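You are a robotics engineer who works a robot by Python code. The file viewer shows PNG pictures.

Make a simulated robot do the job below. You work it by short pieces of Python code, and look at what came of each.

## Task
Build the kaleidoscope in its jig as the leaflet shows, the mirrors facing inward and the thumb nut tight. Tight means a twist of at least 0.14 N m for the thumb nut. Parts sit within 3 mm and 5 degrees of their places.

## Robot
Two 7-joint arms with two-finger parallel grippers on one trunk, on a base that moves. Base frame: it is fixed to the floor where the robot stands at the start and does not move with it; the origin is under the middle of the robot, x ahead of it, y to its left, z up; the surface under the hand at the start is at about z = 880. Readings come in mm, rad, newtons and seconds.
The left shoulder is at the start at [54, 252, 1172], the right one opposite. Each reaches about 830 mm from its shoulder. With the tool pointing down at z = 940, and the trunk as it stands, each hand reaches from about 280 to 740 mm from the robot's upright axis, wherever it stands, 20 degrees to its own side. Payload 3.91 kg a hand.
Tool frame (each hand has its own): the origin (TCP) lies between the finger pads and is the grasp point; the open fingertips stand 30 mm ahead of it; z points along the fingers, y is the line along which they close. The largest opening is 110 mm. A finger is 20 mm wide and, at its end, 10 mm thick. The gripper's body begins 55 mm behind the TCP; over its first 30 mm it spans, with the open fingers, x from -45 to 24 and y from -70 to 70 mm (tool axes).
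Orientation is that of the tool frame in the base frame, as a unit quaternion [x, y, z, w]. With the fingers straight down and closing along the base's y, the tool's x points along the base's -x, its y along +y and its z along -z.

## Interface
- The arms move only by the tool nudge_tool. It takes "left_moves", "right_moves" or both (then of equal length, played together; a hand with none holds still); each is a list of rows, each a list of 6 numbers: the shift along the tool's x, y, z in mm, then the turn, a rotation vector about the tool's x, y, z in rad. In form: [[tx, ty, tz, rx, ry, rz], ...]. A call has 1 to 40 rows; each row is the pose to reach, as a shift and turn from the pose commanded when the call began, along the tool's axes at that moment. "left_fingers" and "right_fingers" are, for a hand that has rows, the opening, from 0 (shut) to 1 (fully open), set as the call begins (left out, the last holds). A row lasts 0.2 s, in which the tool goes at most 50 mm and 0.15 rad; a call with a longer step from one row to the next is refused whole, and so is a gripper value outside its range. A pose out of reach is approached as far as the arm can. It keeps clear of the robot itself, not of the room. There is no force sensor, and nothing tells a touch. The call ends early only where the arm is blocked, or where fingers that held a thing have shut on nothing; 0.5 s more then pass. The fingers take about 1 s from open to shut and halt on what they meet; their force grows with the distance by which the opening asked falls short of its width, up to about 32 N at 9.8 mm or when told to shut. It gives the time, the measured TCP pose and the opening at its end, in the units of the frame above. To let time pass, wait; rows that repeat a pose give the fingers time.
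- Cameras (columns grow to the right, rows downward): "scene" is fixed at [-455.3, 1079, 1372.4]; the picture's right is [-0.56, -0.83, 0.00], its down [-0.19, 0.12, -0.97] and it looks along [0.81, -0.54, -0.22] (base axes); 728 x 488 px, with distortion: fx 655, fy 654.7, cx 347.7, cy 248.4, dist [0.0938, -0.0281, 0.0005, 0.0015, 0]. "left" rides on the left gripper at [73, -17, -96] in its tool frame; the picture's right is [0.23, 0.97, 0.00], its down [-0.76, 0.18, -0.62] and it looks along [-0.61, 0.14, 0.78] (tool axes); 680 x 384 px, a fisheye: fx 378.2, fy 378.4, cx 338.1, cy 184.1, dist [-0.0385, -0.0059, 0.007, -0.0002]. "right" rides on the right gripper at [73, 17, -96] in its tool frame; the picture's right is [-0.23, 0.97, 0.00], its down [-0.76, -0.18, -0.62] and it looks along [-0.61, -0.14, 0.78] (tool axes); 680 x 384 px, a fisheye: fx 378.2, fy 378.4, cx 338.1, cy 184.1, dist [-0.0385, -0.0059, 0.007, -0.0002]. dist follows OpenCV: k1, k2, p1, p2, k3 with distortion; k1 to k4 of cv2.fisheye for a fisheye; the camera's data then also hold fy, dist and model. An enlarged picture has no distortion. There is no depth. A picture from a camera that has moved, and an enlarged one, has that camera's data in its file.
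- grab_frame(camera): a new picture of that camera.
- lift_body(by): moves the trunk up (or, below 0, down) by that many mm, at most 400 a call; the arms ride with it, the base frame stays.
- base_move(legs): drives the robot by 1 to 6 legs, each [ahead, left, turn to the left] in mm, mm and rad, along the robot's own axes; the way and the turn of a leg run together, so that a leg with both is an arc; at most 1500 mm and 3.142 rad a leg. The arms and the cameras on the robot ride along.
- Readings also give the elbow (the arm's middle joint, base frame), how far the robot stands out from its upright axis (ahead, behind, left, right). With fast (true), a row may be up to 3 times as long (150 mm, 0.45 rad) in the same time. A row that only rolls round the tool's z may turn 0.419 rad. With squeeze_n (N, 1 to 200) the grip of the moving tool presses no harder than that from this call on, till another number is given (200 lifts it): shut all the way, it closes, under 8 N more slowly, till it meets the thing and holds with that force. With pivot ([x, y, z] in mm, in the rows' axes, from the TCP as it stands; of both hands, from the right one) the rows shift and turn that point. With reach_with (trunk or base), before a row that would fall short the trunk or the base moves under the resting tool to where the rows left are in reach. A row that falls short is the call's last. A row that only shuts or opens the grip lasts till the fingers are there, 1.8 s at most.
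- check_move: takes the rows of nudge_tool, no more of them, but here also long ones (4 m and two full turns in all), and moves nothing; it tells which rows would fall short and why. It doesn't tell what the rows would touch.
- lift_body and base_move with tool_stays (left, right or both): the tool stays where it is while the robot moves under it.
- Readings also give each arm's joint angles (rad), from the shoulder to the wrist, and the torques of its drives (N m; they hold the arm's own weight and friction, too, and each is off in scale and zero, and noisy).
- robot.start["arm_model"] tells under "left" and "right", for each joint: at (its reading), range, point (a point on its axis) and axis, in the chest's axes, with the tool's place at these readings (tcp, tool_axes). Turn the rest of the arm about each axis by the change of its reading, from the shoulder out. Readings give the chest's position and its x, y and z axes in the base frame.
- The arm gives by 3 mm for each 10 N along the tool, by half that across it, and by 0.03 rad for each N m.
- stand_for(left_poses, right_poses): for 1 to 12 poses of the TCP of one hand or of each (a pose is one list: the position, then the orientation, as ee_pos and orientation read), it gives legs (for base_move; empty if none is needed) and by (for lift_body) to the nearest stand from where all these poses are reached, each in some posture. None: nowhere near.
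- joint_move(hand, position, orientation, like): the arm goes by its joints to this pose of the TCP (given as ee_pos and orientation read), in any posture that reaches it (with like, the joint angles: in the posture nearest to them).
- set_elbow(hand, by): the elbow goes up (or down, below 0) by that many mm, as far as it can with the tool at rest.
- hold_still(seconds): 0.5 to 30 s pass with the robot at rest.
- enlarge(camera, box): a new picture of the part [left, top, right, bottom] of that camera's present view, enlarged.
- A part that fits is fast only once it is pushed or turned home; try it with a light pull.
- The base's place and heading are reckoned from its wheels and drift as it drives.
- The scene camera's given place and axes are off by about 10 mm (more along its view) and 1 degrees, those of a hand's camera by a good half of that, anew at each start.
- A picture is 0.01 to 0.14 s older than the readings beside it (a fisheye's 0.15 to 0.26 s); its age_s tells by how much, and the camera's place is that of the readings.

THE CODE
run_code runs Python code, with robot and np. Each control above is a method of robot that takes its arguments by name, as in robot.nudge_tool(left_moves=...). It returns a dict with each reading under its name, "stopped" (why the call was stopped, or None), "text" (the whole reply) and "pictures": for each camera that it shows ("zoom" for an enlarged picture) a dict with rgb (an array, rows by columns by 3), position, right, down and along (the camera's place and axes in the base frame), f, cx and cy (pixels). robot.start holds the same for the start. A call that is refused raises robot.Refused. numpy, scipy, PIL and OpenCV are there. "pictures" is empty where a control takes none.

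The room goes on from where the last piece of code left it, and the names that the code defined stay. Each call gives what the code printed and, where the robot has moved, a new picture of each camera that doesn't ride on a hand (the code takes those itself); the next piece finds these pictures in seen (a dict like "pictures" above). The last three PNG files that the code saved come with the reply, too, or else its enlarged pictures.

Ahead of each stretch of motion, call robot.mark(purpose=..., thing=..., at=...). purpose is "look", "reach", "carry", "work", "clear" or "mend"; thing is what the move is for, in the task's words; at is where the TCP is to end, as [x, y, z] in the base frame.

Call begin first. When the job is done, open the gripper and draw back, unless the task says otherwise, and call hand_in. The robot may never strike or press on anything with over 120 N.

Request:
begin()

```text
The code runs in /workdir/runs/start0.
time: 0.0
left_ee_pos: [292.9, 317.2, 1315.9]
left_orientation: [0.001, 1.0, 0.0, 0.0]
left_finger_gap: 109.9
left_joint angles: [0.546, 2.344, 0.532, 1.925, -0.585, 1.784, -2.505]
left_joint torques: [4.9, 8.15, 4.62, -5.03, 0.0, 0.02, 0.05]
left_elbow: [44.5, 481.6, 1416.5]
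right_ee_pos: [361.7, 50.2, 1239.5]
right_orientation: [0.0, 1.0, 0.0, -0.001]
right_finger_gap: 109.9
right_joint angles: [2.416, 0.051, -1.264, 1.541, -1.119, 1.881, -1.51]
right_joint torques: [15.61, 1.91, 7.54, -2.22, -0.11, 0.0, 0.01]
right_elbow: [352.1, -241.0, 1320.2]
trunk travel left (down, up): [-432.0, 82.0]
robot x, y, heading: [1.2, -6.9, 0.0]
stands out: [434.0, 280.0, 561.0, 317.0]
chest position: [35.7, 0.4, 1179.5]
chest axes: [[0.9193, 0.0, -0.3935], [0.0, 1.0, 0.0], [0.3935, 0.0, 0.9193]]
at 0 s; pictures: scene
```

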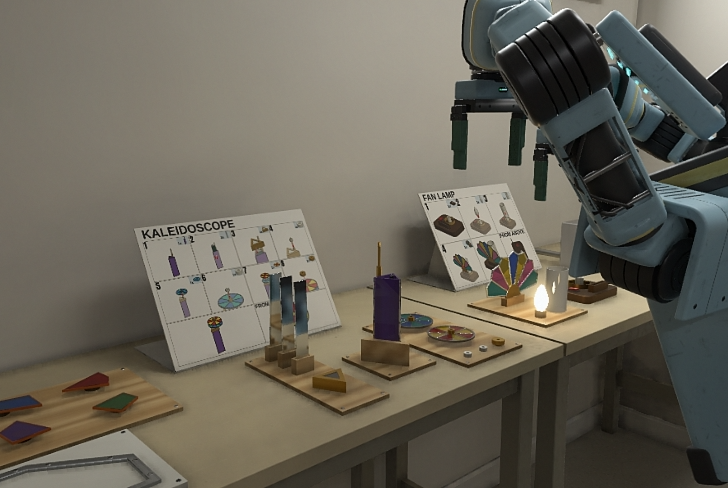

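```python
from PIL import Image
import cv2, json
print({k:(v if k not in('pictures',) else list(v)) for k,v in robot.start.items()})
def save(p,name):
    Image.fromarray(p['rgb']).save(name)
r=robot.enlarge(camera='scene',box=[125,195,355,380]); save(r['pictures']['zoom'],'leaf.png'); print({k:v for k,v in r['pictures']['zoom'].items() if k!='rgb'}, r['pictures']['zoom']['rgb'].shape)
r=robot.grab_frame(camera='left'); L0=r['pictures']['left']; save(L0,'l.png')
r=robot.grab_frame(camera='right'); R0=r['pictures']['right']; save(R0,'r.png')
print({k:v for k,v in L0.items() if k!='rgb'})
```

```text
{'stopped': None, 'text': 'time: 0.0\nleft_ee_pos: [292.9, 317.2, 1315.9]\nleft_orientation: [0.001, 1.0, 0.0, 0.0]\nleft_finger_gap: 109.9\nleft_joint angles: [0.546, 2.344, 0.532, 1.925, -0.585, 1.784, -2.505]\nleft_joint torques: [4.9, 8.15, 4.62, -5.03, 0.0, 0.02, 0.05]\nleft_elbow: [44.5, 481.6, 1416.5]\nright_ee_pos: [361.7, 50.2, 1239.5]\nright_orientation: [0.0, 1.0, 0.0, -0.001]\nright_finger_gap: 109.9\nright_joint angles: [2.416, 0.051, -1.264, 1.541, -1.119, 1.881, -1.51]\nright_joint torques: [15.61, 1.91, 7.54, -2.22, -0.11, 0.0, 0.01]\nright_elbow: [352.1, -241.0, 1320.2]\ntrunk travel left (down, up): [-432.0, 82.0]\nrobot x, y, heading: [1.2, -6.9, 0.0]\nstands out: [434.0, 280.0, 561.0, 317.0]\nchest position: [35.7, 0.4, 1179.5]\nchest axes: [[0.9193, 0.0, -0.3935], [0.0, 1.0, 0.0], [0.3935, 0.0, 0.9193]]', 'time': 0.0, 'left_ee_pos': [292.9, 317.2, 1315.9], 'left_orientation': [0.001, 1.0, 0.0, 0.0], 'left_finger_gap': 109.9, 'left_joint angles': [0.546, 2.344, 0.532, 1.925, -0.585, 1.784, -2.505], 'left_joint torques': [4.9, 8.15, 4.62, -5.03, 0.0, 0.02, 0.05], 'left_elbow': [44.5, 481.6, 1416.5], 'right_ee_pos': [361.7, 50.2, 1239.5], 'right_orientation':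 [0.0, 1.0, 0.0, -0.001], 'right_finger_gap': 109.9, 'right_joint angles': [2.416, 0.051, -1.264, 1.541, -1.119, 1.881, -1.51], 'right_joint torques': [15.61, 1.91, 7.54, -2.22, -0.11, 0.0, 0.01], 'right_elbow': [352.1, -241.0, 1320.2], 'trunk travel left (down, up)': [-432.0, 82.0], 'robot x, y, heading': [1.2, -6.9, 0.0], 'stands out': [434.0, 280.0, 561.0, 317.0], 'chest position': [35.7, 0.4, 1179.5], 'chest axes': [[0.9193, 0.0, -0.3935], [0.0, 1.0, 0.0], [0.3935, 0.0, 0.9193]], 'pictures': ['scene', 'right', 'left'], 'arm_model': {'left': {'at': [0.54542, 2.34328, 0.53285, 1.92492, -0.58469, 1.78408, -2.50507], 'range': [[-1.15192, 2.96706], [-0.40143, 2.56563], [-2.56563, 2.56563], [0.03491, 2.51327], [-2.86234, 2.86234], [-2.00713, 2.00713], [-3.00197, 3.00197]], 'point': [[20.0, 182.0, 0.0], [20.0, 252.0, 0.0], [-16.1, 323.5, 59.6], [-84.1, 479.7, 221.3], [-25.7, 439.1, 295.5], [107.8, 317.8, 400.8], [129.5, 317.8, 350.2]], 'axis': [[0.0, -1.0, 0.0], [0.8549, 0.0, 0.5188], [0.3621, -0.7162, -0.5966], [0.7543, 0.6011, -0.2639], [-0.6392, 0.5808, -0.5041], [0.5464, 0.8042, 0.2337], [-0.3935, 0.0002, 0.9193]], 'slides': [False, False, False, False, False, False, False], 'tcp': [182.6, 317.7, 226.1], 'tool_axes': [[-0.9193, -0.0001, -0.3935], [0.0, 1.0, -0.0002], [0.3935, -0.0002, -0.9193]]}, 'right': {'at': [2.41606, 0.05131, -1.26414, 1.54113, -1.11788, 1.88199, -1.51023], 'range': [[-1.15192, 2.96706], [-0.40143, 2.56563], [-2.56563, 2.56563], [0.03491, 2.51327], [-2.86234, 2.86234], [-2.00713, 2.00713], [-3.00197, 3.00197]], 'point': [[20.0, -182.0, 0.0], [20.0, -252.0, 0.0], [86.2, -257.1, 74.6], [234.7, -240.5, 255.8], [237.7, -149.5, 303.4], [201.4, 49.0, 357.5], [223.1, 49.0, 306.9]], 'axis': [[0.0, -1.0, 0.0], [0.7481, 0.0, -0.6635], [0.6627, -0.0512, 0.7472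], [-0.7235, -0.3014, 0.621], [-0.1737, 0.9502, 0.2588], [-0.9173, -0.0605, -0.3935], [0.3942, 0.0002, -0.919]], 'slides': [False, False, False, False, False, False, False], 'tcp': [276.3, 49.1, 182.9], 'tool_axes': [[-0.919, 0.0, -0.3942], [-0.0001, 1.0, 0.0002], [0.3942, 0.0002, -0.919]]}}}
{'position': array([-455.3, 1079. , 1372.4]), 'right': array([-0.5571, -0.8304,  0.    ]), 'down': array([-0.186 ,  0.1248, -0.9746]), 'along': array([ 0.8093, -0.543 , -0.224 ]), 'f': 1722.4, 'cx': 644.6, 'cy': 140.4, 'age_s': 0.044} (485, 728, 3)
{'position': array([ 220.1,  300.6, 1410.7]), 'right': array([-2.270e-01,  9.739e-01, -2.000e-04]), 'down': array([0.7615, 0.1776, 0.6234]), 'along': array([ 0.6072,  0.1414, -0.7819]), 'f': 378.2, 'cx': 338.1, 'cy': 184.1, 'fy': 378.4, 'dist': array([-0.0385, -0.0059,  0.007 , -0.0002]), 'model': 'fisheye', 'age_s': 0.205}
at 0 s; pictures: leaf.png, l.png, r.png
```

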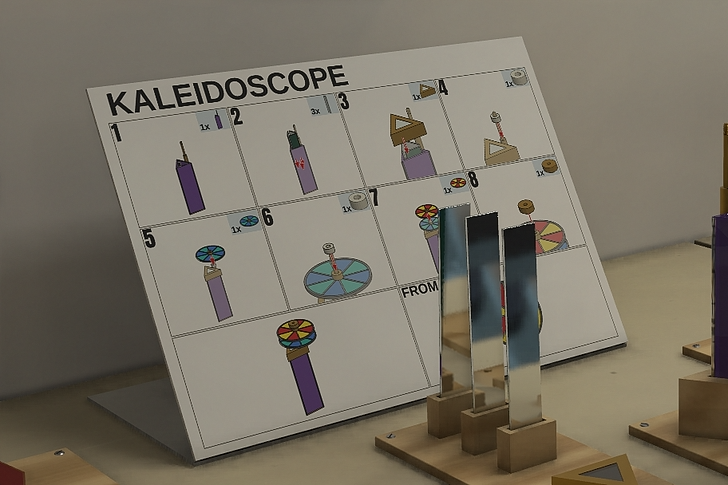

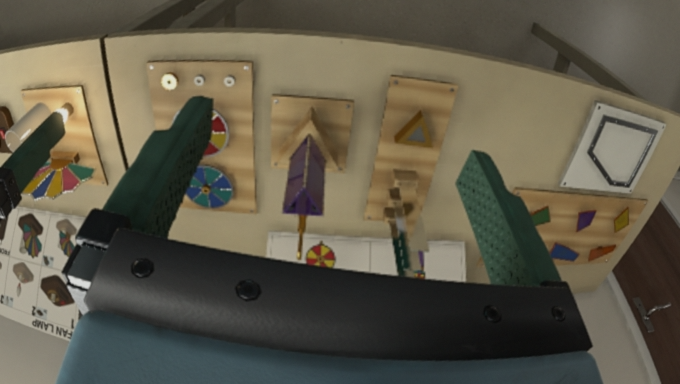

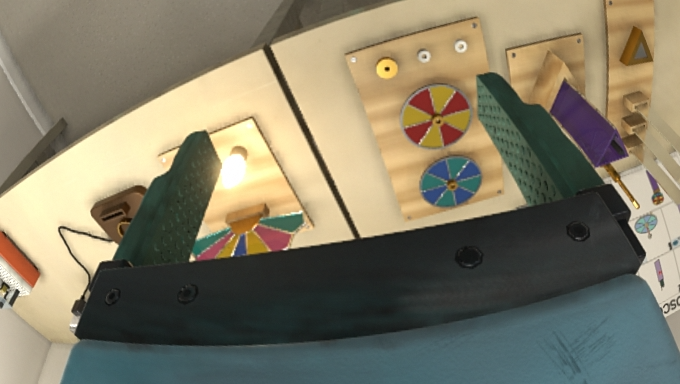

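```python
def zoom(cam,box,name=None):
    r=robot.enlarge(camera=cam,box=box); p=r['pictures']['zoom']
    if name: save(p,name)
    return p
a=zoom('scene',[135,222,225,285],'a.png')
b=zoom('scene',[220,212,320,278],'b.png')
c=zoom('scene',[150,265,260,335],'c.png')
```

```text
at 0 s; pictures: a.png, b.png, c.png
```

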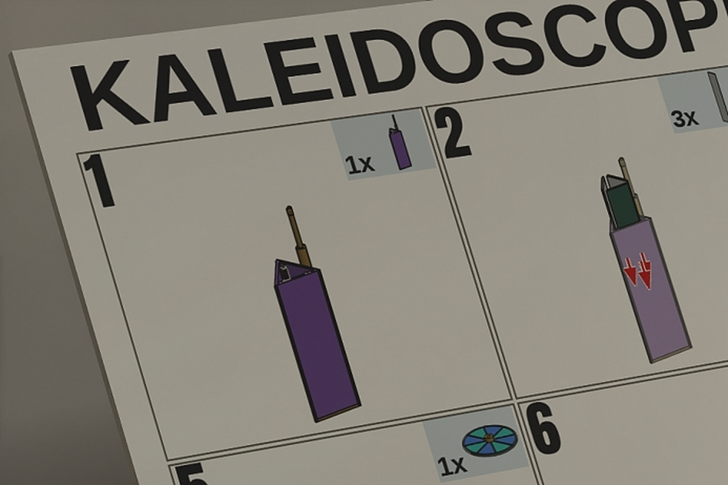

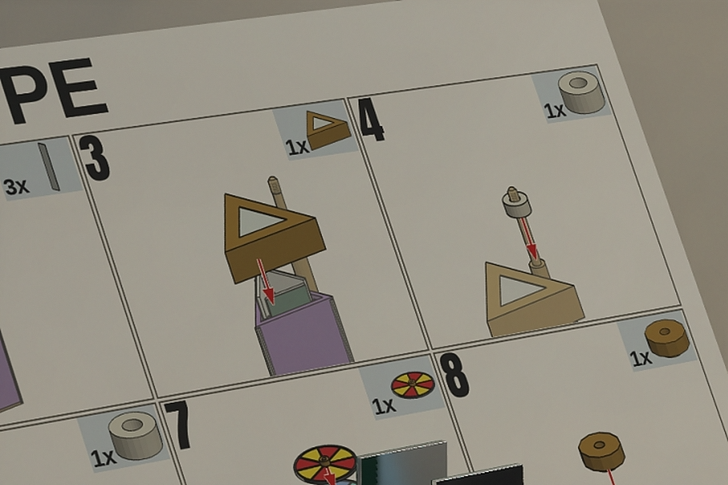

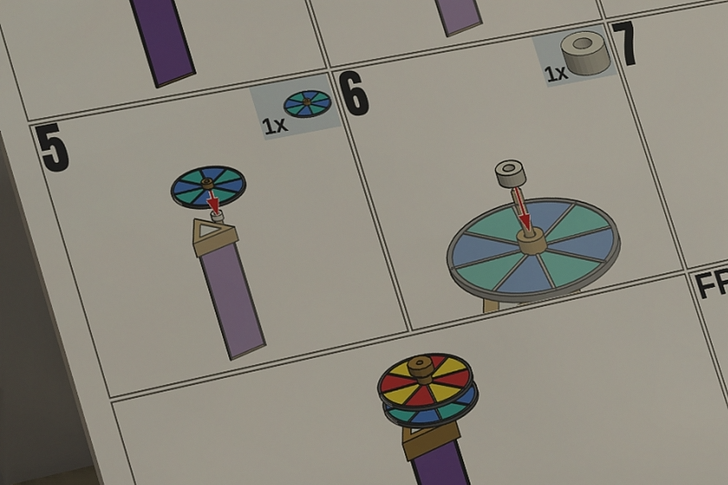

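```python
a=zoom('scene',[235,250,345,335],'a.png')
b=zoom('scene',[235,265,400,420],'b.png')
c=zoom('scene',[335,230,535,385],'c.png')
```

```text
at 0 s; pictures: a.png, b.png, c.png
```

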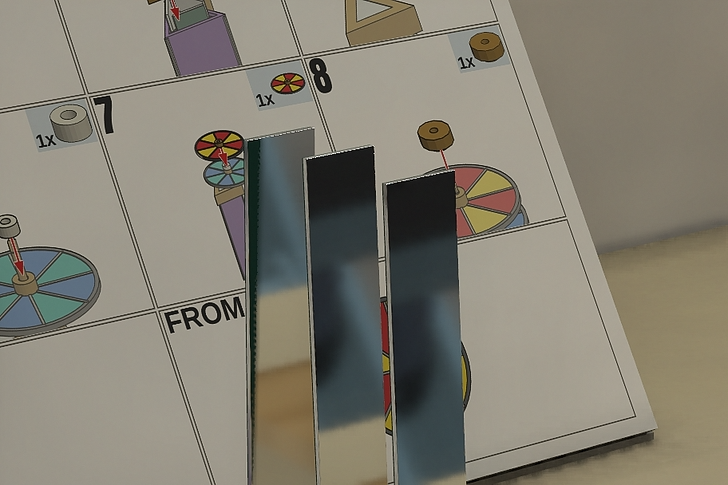

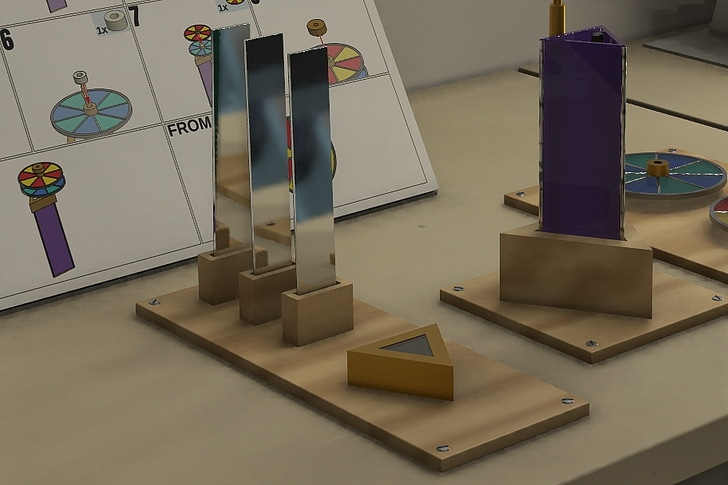

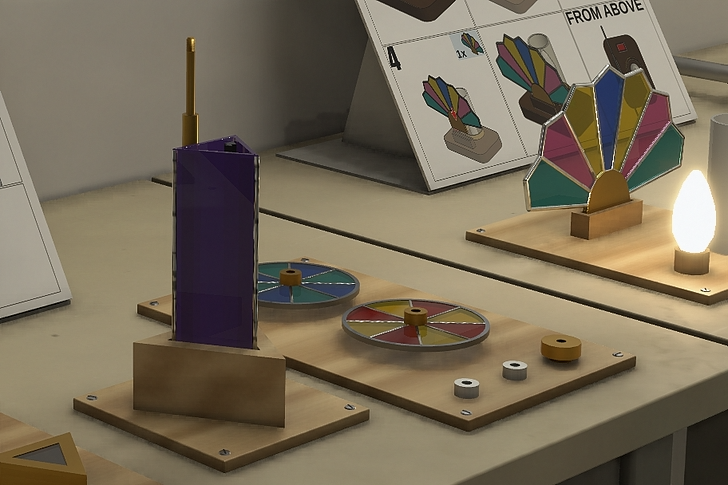

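```python
ZL1=zoom('left',[250,85,370,270],'a.png')
ZL2=zoom('left',[350,70,470,285],'b.png')
ZL3=zoom('left',[135,50,265,220],'c.png')
for z in (ZL1,ZL2,ZL3): print({k:v for k,v in z.items() if k!='rgb'}, z['rgb'].shape)
```

```text
{'position': array([ 220.1,  300.6, 1410.7]), 'right': array([-2.270e-01,  9.739e-01, -2.000e-04]), 'down': array([0.7615, 0.1776, 0.6234]), 'along': array([ 0.6072,  0.1414, -0.7819]), 'f': 1330.5, 'cx': 444.8, 'cy': 365.4, 'age_s': 0.205} (680, 680, 3)
{'position': array([ 220.1,  300.6, 1410.7]), 'right': array([-2.270e-01,  9.739e-01, -2.000e-04]), 'down': array([0.7615, 0.1776, 0.6234]), 'along': array([ 0.6072,  0.1414, -0.7819]), 'f': 1104.5, 'cx': 113.1, 'cy': 362.0, 'age_s': 0.205} (680, 680, 3)
{'position': array([ 220.1,  300.6, 1410.7]), 'right': array([-2.270e-01,  9.739e-01, -2.000e-04]), 'down': array([0.7615, 0.1776, 0.6234]), 'along': array([ 0.6072,  0.1414, -0.7819]), 'f': 1283.4, 'cx': 876.8, 'cy': 542.2, 'age_s': 0.205} (680, 680, 3)
at 0 s; pictures: a.png, b.png, c.png
```

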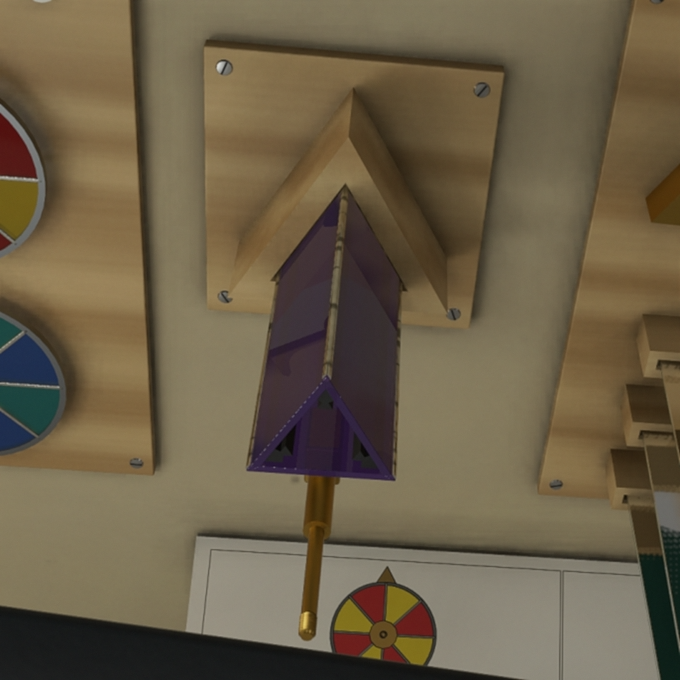

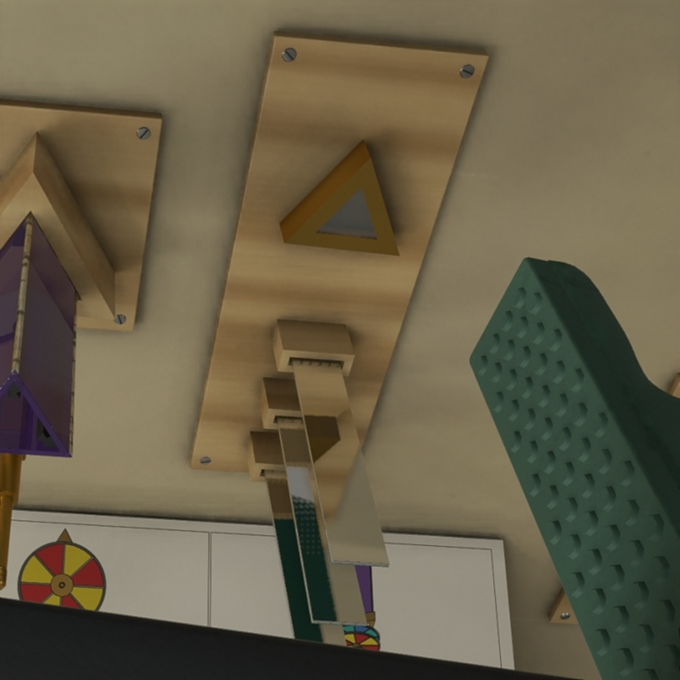

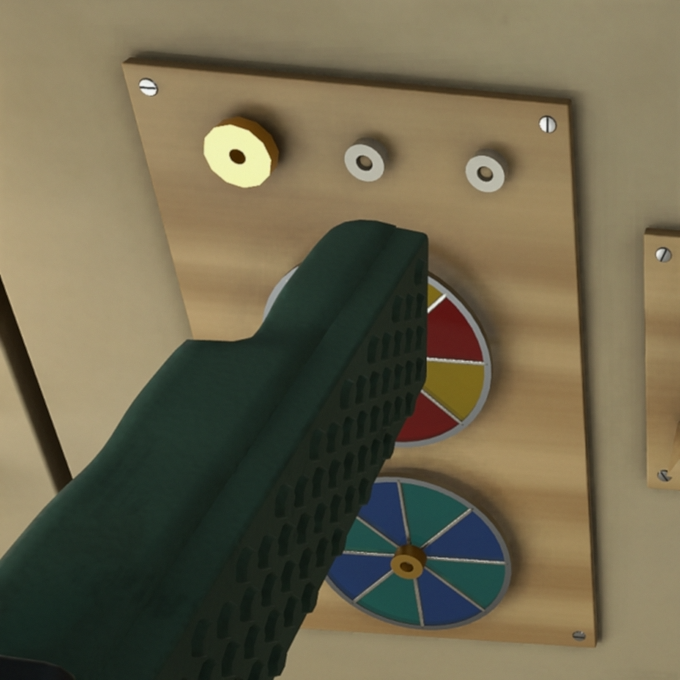

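```python
ZS1=zoom('scene',[360,235,420,295],'a.png')
ZR1=zoom('right',[500,20,680,220],'b.png')
ZR2=zoom('right',[340,10,510,225],'c.png')
for z in (ZS1,ZR1,ZR2): print({k:v for k,v in z.items() if k!='rgb'}, z['rgb'].shape)
```

```text
{'position': array([-455.3, 1079. , 1372.4]), 'right': array([-0.5571, -0.8304,  0.    ]), 'down': array([-0.186 ,  0.1248, -0.9746]), 'along': array([ 0.8093, -0.543 , -0.224 ]), 'f': 5303.1, 'cx': 21.9, 'cy': 108.2, 'age_s': 0.044} (485, 728, 3)
{'position': array([ 289.9,   65.6, 1333.5]), 'right': array([0.2255, 0.9742, 0.001 ]), 'down': array([ 0.762 , -0.177 ,  0.6229]), 'along': array([ 0.607 , -0.1398, -0.7823]), 'f': 623.5, 'cx': -288.2, 'cy': 527.5, 'age_s': 0.171} (680, 680, 3)
{'position': array([ 289.9,   65.6, 1333.5]), 'right': array([0.2255, 0.9742, 0.001 ]), 'down': array([ 0.762 , -0.177 ,  0.6229]), 'along': array([ 0.607 , -0.1398, -0.7823]), 'f': 1018.1, 'cx': 60.8, 'cy': 559.8, 'age_s': 0.171} (680, 680, 3)
at 0 s; pictures: a.png, b.png, c.png
```

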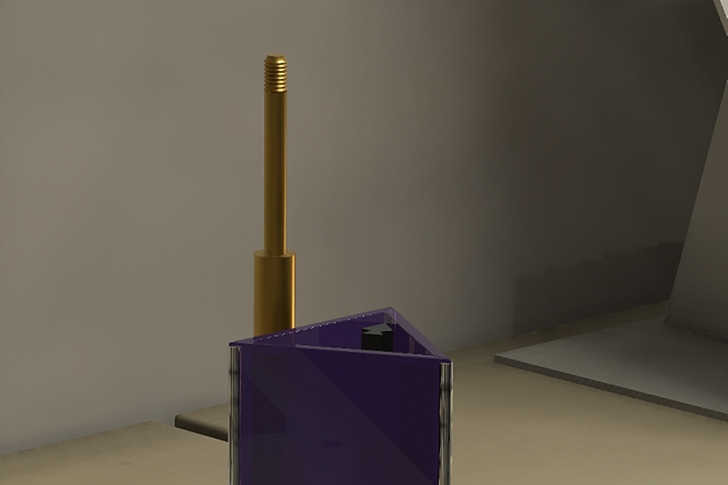

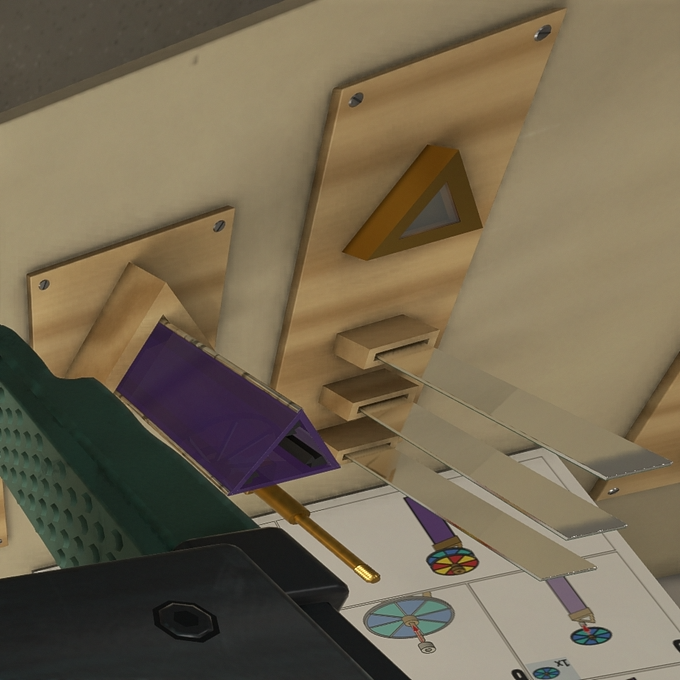

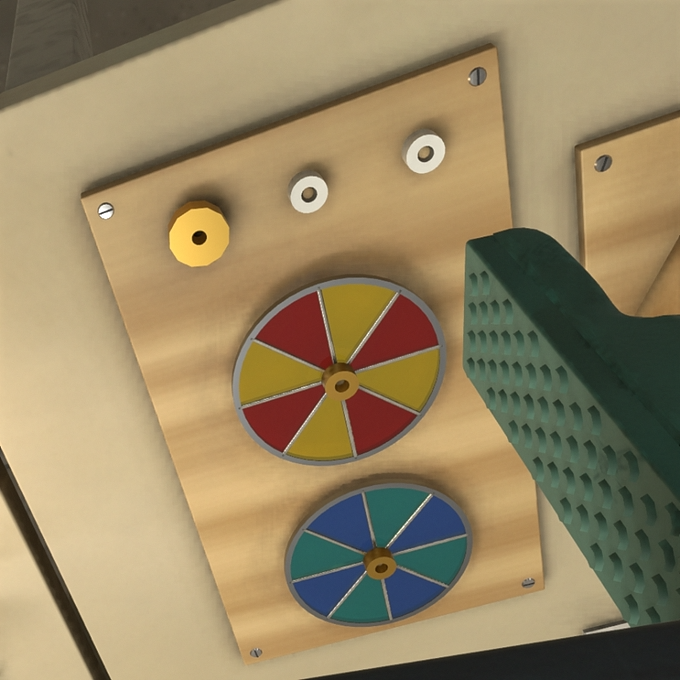

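```python
ZL4=zoom('left',[275,175,335,235],'a.png')
ZR3=zoom('right',[580,125,640,185],'b.png')
ZS2=zoom('scene',[368,265,408,290],'c.png')
for z in (ZL4,ZR3,ZS2): print({k:v for k,v in z.items() if k!='rgb'}, z['rgb'].shape)
```

```text
{'position': array([ 220.1,  300.6, 1410.7]), 'right': array([-2.270e-01,  9.739e-01, -2.000e-04]), 'down': array([0.7615, 0.1776, 0.6234]), 'along': array([ 0.6072,  0.1414, -0.7819]), 'f': 2536.7, 'cx': 565.4, 'cy': 197.1, 'age_s': 0.205} (680, 680, 3)
{'position': array([ 289.9,   65.6, 1333.5]), 'right': array([0.2255, 0.9742, 0.001 ]), 'down': array([ 0.762 , -0.177 ,  0.6229]), 'along': array([ 0.607 , -0.1398, -0.7823]), 'f': 2087.8, 'cx': -1588.7, 'cy': 558.6, 'age_s': 0.171} (680, 680, 3)
{'position': array([-455.3, 1079. , 1372.4]), 'right': array([-0.5571, -0.8304,  0.    ]), 'down': array([-0.186 ,  0.1248, -0.9746]), 'along': array([ 0.8093, -0.543 , -0.224 ]), 'f': 10257.2, 'cx': -266.4, 'cy': -212.8, 'age_s': 0.044} (485, 728, 3)
at 0 s; pictures: a.png, b.png, c.png
```

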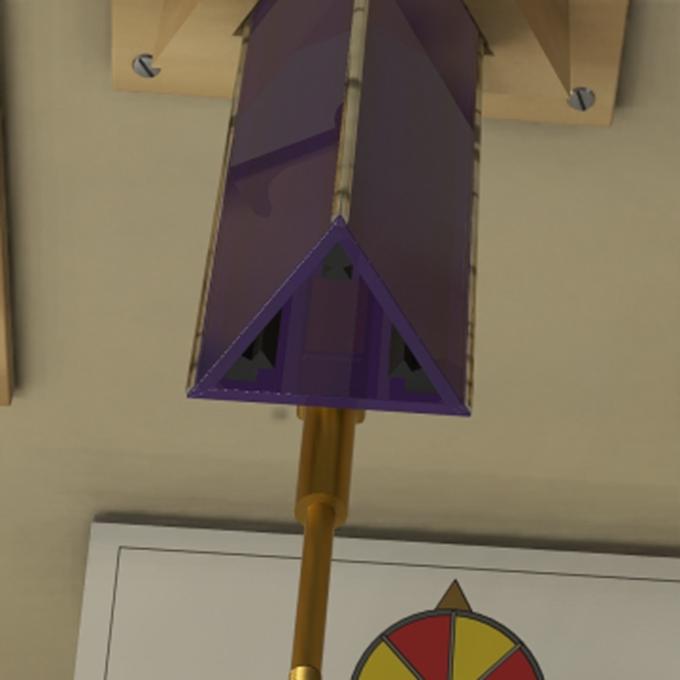

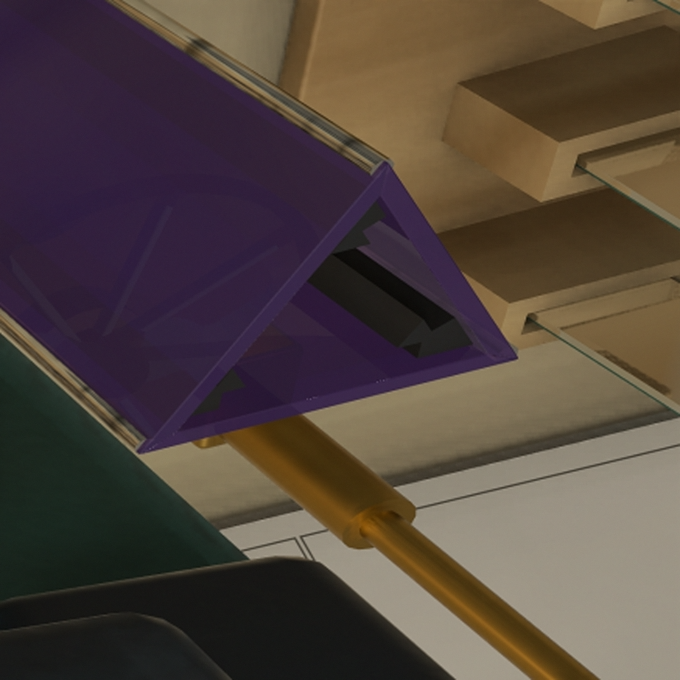

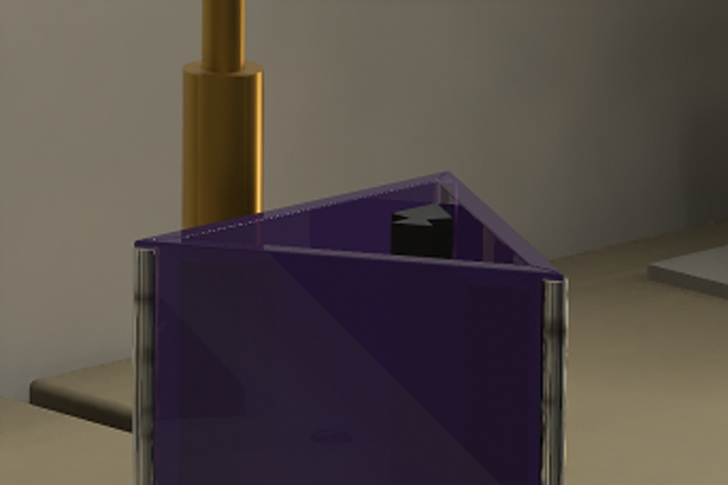

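```python
from scipy.spatial.transform import Rotation as Rot
from scipy.optimize import least_squares
np.set_printoptions(precision=2,suppress=True,linewidth=160)
SB=b; SC=c
def camR(p):
    M=np.array([p['right'],p['down'],p['along']]).T
    u,s,vt=np.linalg.svd(M); return u@vt
def ray_c(p,u,v):
    if p.get('model')=='fisheye':
        K=np.array([[p['f'],0,p['cx']],[0,p['fy'],p['cy']],[0,0,1.]])
        q=cv2.fisheye.undistortPoints(np.array([[[u,v]]],float),K,np.array(p['dist'],float))[0,0]
    elif 'dist' in p:
        K=np.array([[p['f'],0,p['cx']],[0,p['fy'],p['cy']],[0,0,1.]])
        q=cv2.undistortPoints(np.array([[[u,v]]],float),K,np.array(p['dist'],float))[0,0]
    else: q=np.array([(u-p['cx'])/p['f'],(v-p['cy'])/p['f']])
    d=np.array([q[0],q[1],1.]); return d/np.linalg.norm(d)
def tri0(obs):
    A=np.zeros((3,3));B=np.zeros(3);rs=[]
    for p,u,v in obs:
        d=camR(p)@ray_c(p,u,v);o=np.array(p['position']);M=np.eye(3)-np.outer(d,d);A+=M;B+=M@o;rs.append((o,M))
    X=np.linalg.solve(A,B); return X,[round(float(np.linalg.norm(M@(X-o))),1) for o,M in rs]
O={
'tA':[(ZL4,339,215),(ZR3,387,162),(ZS2,568,276)],
'tR':[(ZL4,187,396),(ZR3,137,452),(ZS2,447,171)],
'tL':[(ZL4,471,415),(ZR3,518,358),(ZS2,133,242)],
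'tip':[(ZL1,306.5,634),(ZR1,376,578),(ZS1,275,56)],
'j1':[(ZL1,224,67),(ZR1,44,285),(SC,350,407)],
'j2':[(ZL1,481,89),(ZR1,218,226),(SC,225,452)],
'j4':[(ZL1,453,314),(SC,92,397)],
'm1':[(ZL2,289,55),(ZR1,356,99),(SB,568,401)],
'm2':[(ZL2,467,71),(ZR1,542,33),(SB,443,448)],
'w1':[(ZL3,148,87),(ZR2,106,211),(SC,618,354)],
'w2':[(ZL3,547,124),(ZR2,477,76),(SC,466,412)],
'w4':[(ZL3,579,636),(ZR2,528,583),(SC,154,303)],
'nut':[(ZL3,237,156),(ZR2,199,238),(SC,561,341)],
's1':[(ZL3,485,173),(ZR2,425,154),(SC,466,382)],
's2':[(ZL3,364,162),(ZR2,308,194),(SC,514,364)],
'blue':[(ZL3,406,566),(ZR2,381,568),(SC,290,271)],
'red':[(ZR2,342,385),(SC,415,310)],
'cA':[(ZL2,371,158),(ZR1,459,150),(SB,453,366)],
'cR':[(ZL2,283,242),(ZR1,362,261),(SB,436,324)],
'cL':[(ZL2,399,255),(ZR1,483,227),(SB,347,351)],
'M1R':[(ZL2,331,563),(ZR1,606,480),(SB,328,48)],
'M1L':[(ZL2,388,566),(ZR1,671,464),(SB,289,53)],
'M2R':[(ZL2,311,621),(ZR1,570,538),(SB,283,34)],
'M2L':[(ZL2,366,624),(ZR1,628,525),(SB,246,39)],
'M3R':[(ZR1,544,580),(SB,249,24)],
'M3L':[(ZR1,597,569),(SB,213,29)],
}
for k,o in O.items(): print(k,*tri0(o))
```

```text
tA [ 505.71  323.35 1042.08] [11.6, 4.8, 15.4]
tR [ 557.33  302.12 1041.28] [12.0, 4.6, 15.8]
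tL [ 549.52  356.86 1042.26] [11.5, 4.7, 15.6]
tip [ 564.79  331.27 1108.1 ] [11.5, 4.5, 15.6]
j1 [485.5  263.5  868.04] [12.4, 5.4, 14.5]
j2 [469.84 374.89 870.51] [11.7, 4.8, 14.0]
j4 [596.27 386.97 864.87] [13.8, 13.8]
m1 [410.88 436.45 871.93] [11.4, 5.1, 13.4]
m2 [399.15 527.28 873.3 ] [10.3, 4.8, 12.7]
w1 [460.84  42.5  861.37] [13.2, 6.4, 13.0]
w2 [436.98 208.14 867.05] [12.5, 5.7, 13.3]
w4 [729.28 244.78 866.56] [14.6, 5.1, 18.4]
nut [477.04  82.3  875.07] [12.9, 6.1, 13.6]
s1 [462.02 184.64 873.83] [12.3, 5.5, 13.5]
s2 [469.26 133.7  872.22] [12.6, 5.6, 13.1]
blue [681.14 155.3  886.46] [14.0, 5.3, 17.4]
red [552.35 141.   885.15] [8.9, 8.9]
cA [446.89 489.58 893.87] [10.8, 4.9, 13.7]
cR [506.85 461.73 891.31] [11.3, 4.2, 13.9]
cL [499.58 526.59 893.48] [10.7, 4.9, 13.9]
M1R [ 580.68  488.65 1051.79] [11.5, 5.2, 16.4]
M1L [ 577.02  516.04 1052.43] [10.7, 4.3, 14.7]
M2R [ 623.83  494.43 1051.73] [11.4, 5.2, 16.2]
M2L [ 620.09  521.38 1052.41] [10.9, 4.3, 15.0]
M3R [ 654.2   497.4  1047.58] [10.9, 10.9]
M3L [ 651.39  523.46 1048.19] [10.1, 10.1]
at 0 s; pictures: none, as the robot has not moved
```

```python
for z in (ZL1,ZL2,ZL3,ZL4,L0): z['cam']='left'
for z in (ZR1,ZR2,ZR3,R0): z['cam']='right'
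for z in (ZS1,ZS2,SB,SC): z['cam']='scene'
def zoom(cam,box,name=None):
    r=robot.enlarge(camera=cam,box=[float(x) for x in box]); p=r['pictures']['zoom']; p['cam']=cam; p['rd']={k:v for k,v in r.items() if k not in('pictures','text')}
    if name: save(p,name)
    return p
def grab(cam,name=None):
    r=robot.grab_frame(camera=cam); p=r['pictures'][cam]; p['cam']=cam; p['rd']={k:v for k,v in r.items() if k not in('pictures','text')}
    if name: save(p,name)
    return p
CORR={c:np.zeros(6) for c in('left','right','scene')}
def pose(p,corr=None):
    c=(corr or CORR)[p['cam']]
    if 'R0' not in p: p['R0']=camR(p)
    R=p['R0']
    return np.array(p['position'])+R@c[:3], R@Rot.from_rotvec(c[3:]).as_matrix()
def proj(p,X,corr=None):
    o,R=pose(p,corr); Y=(np.atleast_2d(X)-o)@R
    if p.get('model')=='fisheye':
        r=np.hypot(Y[:,0],Y[:,1]);th=np.arctan2(r,Y[:,2]);k=p['dist'];td=th*(1+k[0]*th**2+k[1]*th**4+k[2]*th**6+k[3]*th**8)
        uv=np.c_[p['f']*td*Y[:,0]/r+p['cx'],p['fy']*td*Y[:,1]/r+p['cy']]
    elif 'dist' in p:
        K=np.array([[p['f'],0,p['cx']],[0,p['fy'],p['cy']],[0,0,1.]])
        uv=cv2.projectPoints(Y.reshape(-1,1,3),np.zeros(3),np.zeros(3),K,np.array(p['dist'],float))[0][:,0]
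    else: uv=np.c_[p['f']*Y[:,0]/Y[:,2]+p['cx'],p['f']*Y[:,1]/Y[:,2]+p['cy']]
    return uv[0] if np.ndim(X)==1 else uv
def ray(p,u,v):
    o,R=pose(p); return o,R@ray_c(p,u,v)
def onz(p,u,v,z):
    o,d=ray(p,u,v); return o+d*(z-o[2])/d[2]
def tri(obs):
    A=np.zeros((3,3));B=np.zeros(3);rs=[]
    for p,u,v in obs:
        o,d=ray(p,u,v);M=np.eye(3)-np.outer(d,d);A+=M;B+=M@o;rs.append((o,M))
    X=np.linalg.solve(A,B); return X,[round(float(np.linalg.norm(M@(X-o))),2) for o,M in rs]
LEVEL=[['j1','j2','j4','m1','m2','w1','w2','w4'],['tA','tR','tL'],['cA','cR','cL'],['M1R','M1L','M2R','M2L','M3R','M3L'],['s1','s2'],['red','blue']]
def BA():
    global CORR,P
    names=list(O); cams=['left','right','scene']
    x0=np.concatenate([CORR[c] for c in cams]+[tri(O[n])[0] for n in names])
    rc={n:[ray_c(p,u,v) for p,u,v in O[n]] for n in names}
    def f(x):
        corr={c:x[6*i:6*i+6] for i,c in enumerate(cams)}; pts=dict(zip(names,x[18:].reshape(-1,3)))
        r=[]; cache={}
        for n in names:
            for (p,u,v),d in zip(O[n],rc[n]):
                if id(p) not in cache: cache[id(p)]=pose(p,corr)
                o,R=cache[id(p)]; Y=(pts[n]-o)@R
                r.append(np.cross(d,Y/np.linalg.norm(Y))/(1.0/min(p['f'],2500)+0.0002))
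        for c in cams:
            s=1 if c=='scene' else .55
            r.append(corr[c][:3]/(7*s)); r.append(corr[c][3:]/(0.0125*s))
        for g in LEVEL:
            zz=np.array([pts[n][2] for n in g]); r.append((zz-zz.mean())/0.2)
        return np.concatenate(r)
    s=least_squares(f,x0,x_scale='jac'); x=s.x
    CORR={c:x[6*i:6*i+6] for i,c in enumerate(cams)}; P=dict(zip(names,x[18:].reshape(-1,3)))
    print('cost',s.cost); 
    for c in cams: print(c,CORR[c][:3],np.degrees(CORR[c][3:]))
    for n in names: print(n,P[n],tri(O[n])[1])
BA()
d=lambda a,b:np.linalg.norm(P[a]-P[b])
print(d('tA','tR'),d('tA','tL'),d('tL','tR'),d('cA','cR'),d('cA','cL'),d('cL','cR'),d('M1R','M1L'),d('M2R','M2L'),d('M3R','M3L'))
print(robot.start['pictures']['left']['position'],robot.start['pictures']['right']['position'])
print(grab('left')['rd'])
```

```text
cost 12.630747596791283
left [-1.77 -2.98 -3.11] [0.11 0.11 0.38]
right [2.59 2.56 1.03] [-0.36  0.15 -0.09]
scene [-3.19  4.35  1.24] [ 1.2  -0.32  0.22]
tA [ 506.25  324.14 1052.95] [0.24, 0.19, 0.37]
tR [ 556.84  303.11 1052.87] [0.13, 0.14, 0.11]
tL [ 549.95  357.47 1052.9 ] [0.14, 0.11, 0.03]
tip [ 565.48  332.04 1117.72] [0.31, 0.27, 0.38]
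j1 [484.88 265.17 884.58] [0.07, 0.16, 0.2]
j2 [470.66 375.05 884.58] [0.22, 0.29, 0.19]
j4 [591.15 390.77 884.58] [0.06, 0.06]
m1 [413.06 435.89 884.58] [0.43, 0.25, 0.2]
m2 [401.65 526.4  884.57] [0.14, 0.23, 0.23]
w1 [457.19  51.4  884.58] [0.33, 0.26, 0.47]
w2 [436.7  210.83 884.59] [0.27, 0.23, 0.07]
w4 [724.44 247.47 884.56] [0.09, 0.1, 0.14]
nut [473.45  89.41 896.91] [0.18, 0.28, 0.34]
s1 [460.69 188.   892.19] [0.1, 0.07, 0.13]
s2 [466.84 138.65 892.19] [0.03, 0.32, 0.35]
blue [674.74 159.94 905.85] [0.41, 0.16, 0.26]
red [556.19 145.42 905.86] [0.16, 0.16]
cA [449.08 489.12 904.65] [0.13, 0.11, 0.05]
cR [507.5  461.42 904.55] [0.39, 0.69, 0.63]
cL [501.39 526.04 904.6 ] [0.39, 0.22, 0.34]
M1R [ 582.47  489.42 1061.09] [0.51, 0.61, 1.11]
M1L [ 579.12  516.94 1061.12] [0.11, 0.34, 0.42]
M2R [ 625.81  495.12 1061.08] [0.67, 0.69, 0.54]
M2L [ 622.35  522.47 1061.13] [0.18, 0.36, 0.54]
M3R [ 660.09  500.71 1061.09] [0.59, 0.59]
M3L [ 657.62  526.82 1061.12] [0.13, 0.13]
54.78253141519804 54.959712560998376 54.79105027377931 64.6508451286855 64.01894180754822 64.91577867417462 27.721527903846606 27.562929760580946 26.227381837424154
[ 220.1  300.6 1410.7] [ 289.9   65.6 1333.5]
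{'stopped': None, 'taken': ''}
at 0 s; pictures: none, as the robot has not moved
```

```python
ZF=zoom('scene',[440,90,560,180],'a.png')
ZH=zoom('scene',[255,335,355,400],'b.png')
z=zoom('scene',[240,230,290,268],'c.png')
print(ZF['f'],ZH['f'])
```

```text
3546.6 4784.4
at 0 s; pictures: a.png, b.png, c.png
```

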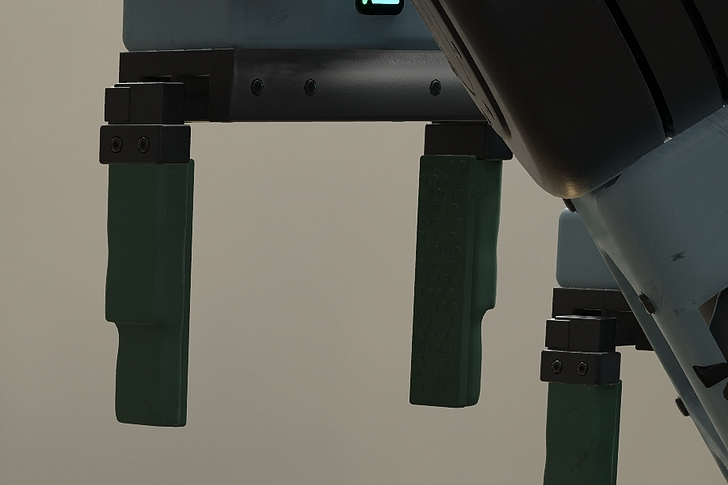

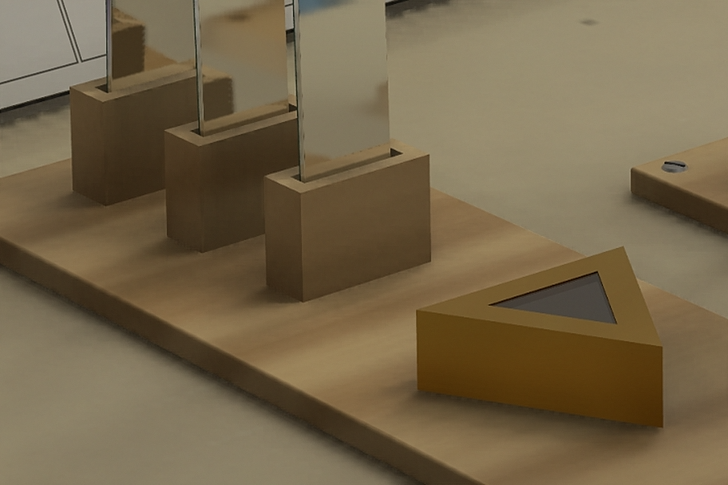

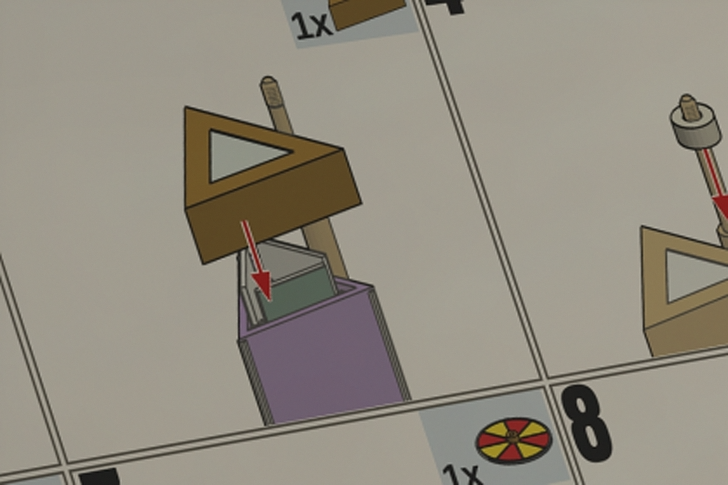

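```python
ZW=zoom('scene',[395,305,480,350],'a.png')
ZN=zoom('scene',[455,328,515,365],'b.png')
ZP=zoom('scene',[364,237,394,272],'c.png')
print(ZW['f'],ZN['f'],ZP['f'])
```

```text
5648.9 8042.2 9085.7
at 0 s; pictures: a.png, b.png, c.png
```

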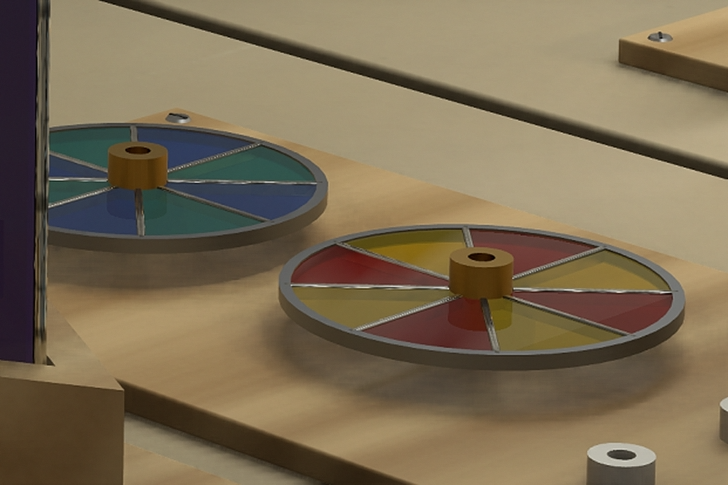

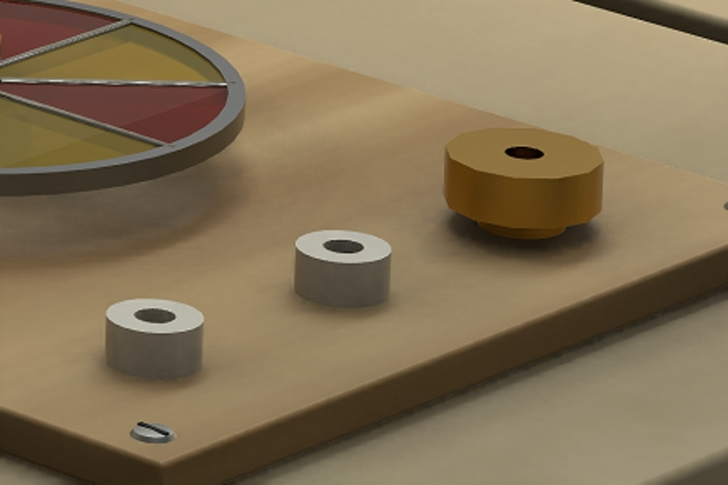

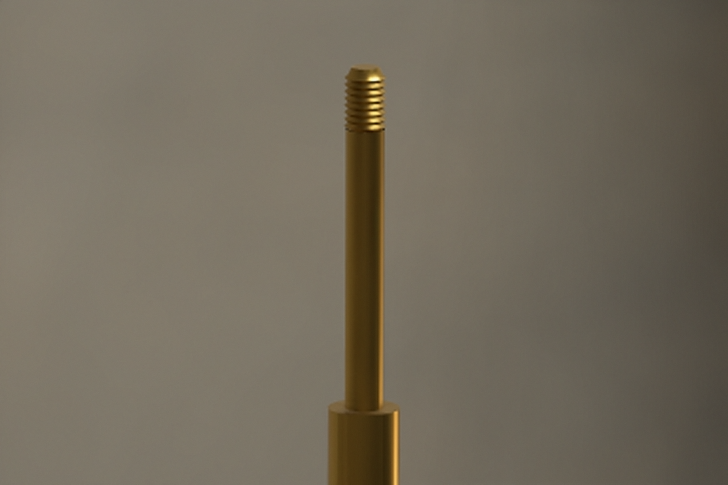

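```python
RD=np.diag([-1.,1,-1])
def Rz(a): return Rot.from_euler('z',a,degrees=True).as_matrix()
def down(psi): return Rz(psi)@RD
def quat(R): return [float(x) for x in Rot.from_matrix(R).as_quat()]
def PS(p,psi): return [float(x) for x in p]+quat(down(psi))
TC=(P['tA']+P['tR']+P['tL'])/3; print(TC)
for a_,b_ in (('w2','w4'),('j2','j4')): v=P[b_]-P[a_]; print(np.degrees(np.arctan2(v[1],v[0])),np.linalg.norm(v))
for a_,b_ in (('w1','w2'),('j1','j2'),('m1','m2'),('tR','tL'),('cR','cL')): v=P[b_]-P[a_]; print(np.degrees(np.arctan2(v[1],v[0]))-90,np.linalg.norm(v))
Lp=[PS([581,503,1082],7.3),PS([624,509,1082],7.3),PS([660,514,1082],7.3),PS([660,514,1130],7.3),PS([550,330,1265],7.3),PS([550,330,1085],7.3),PS([486,492,918],67)]
Rp=[PS([675,160,928],0),PS([461,188,915],0),PS([565,332,1175],0),PS([565,332,1100],0)]
print(robot.stand_for(left_poses=Lp)['text'])
print(robot.stand_for(right_poses=Rp)['text'])
print(robot.stand_for(left_poses=Lp,right_poses=Rp)['text'])
print(robot.stand_for(left_poses=Lp+Rp)['text'])
# table front edge
for uv in ((108,36),(200,30),(300,32),(450,50),(550,72)): print(onz(L0,*uv,877))
S0=grab('scene'); z=zoom('scene',[330,250,728,488],'a.png')
```

```text
[ 537.68  328.24 1052.91]
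7.258350044756962 290.06100201855077
7.429841353913152 121.51450565688808
7.322535018729212 160.73541870497183
7.373126605016253 110.80425592004663
7.185900551252246 91.22604208867855
7.223700150575141 54.79105027377931
5.40154098839956 64.91577867417462
legs: [[150.0, 150.0, 0.0]]
by: 0.0
legs: [[150.0, 300.0, 0.0]]
by: 0.0
legs: None
by: None
legs: [[150.0, 150.0, 0.0]]
by: 0.0
[411.31 -38.76 877.  ]
[388.63 129.22 877.  ]
[369.18 279.67 877.  ]
[341.16 502.29 877.  ]
[317.3  688.84 877.  ]
at 0 s; pictures: scene, a.png
```

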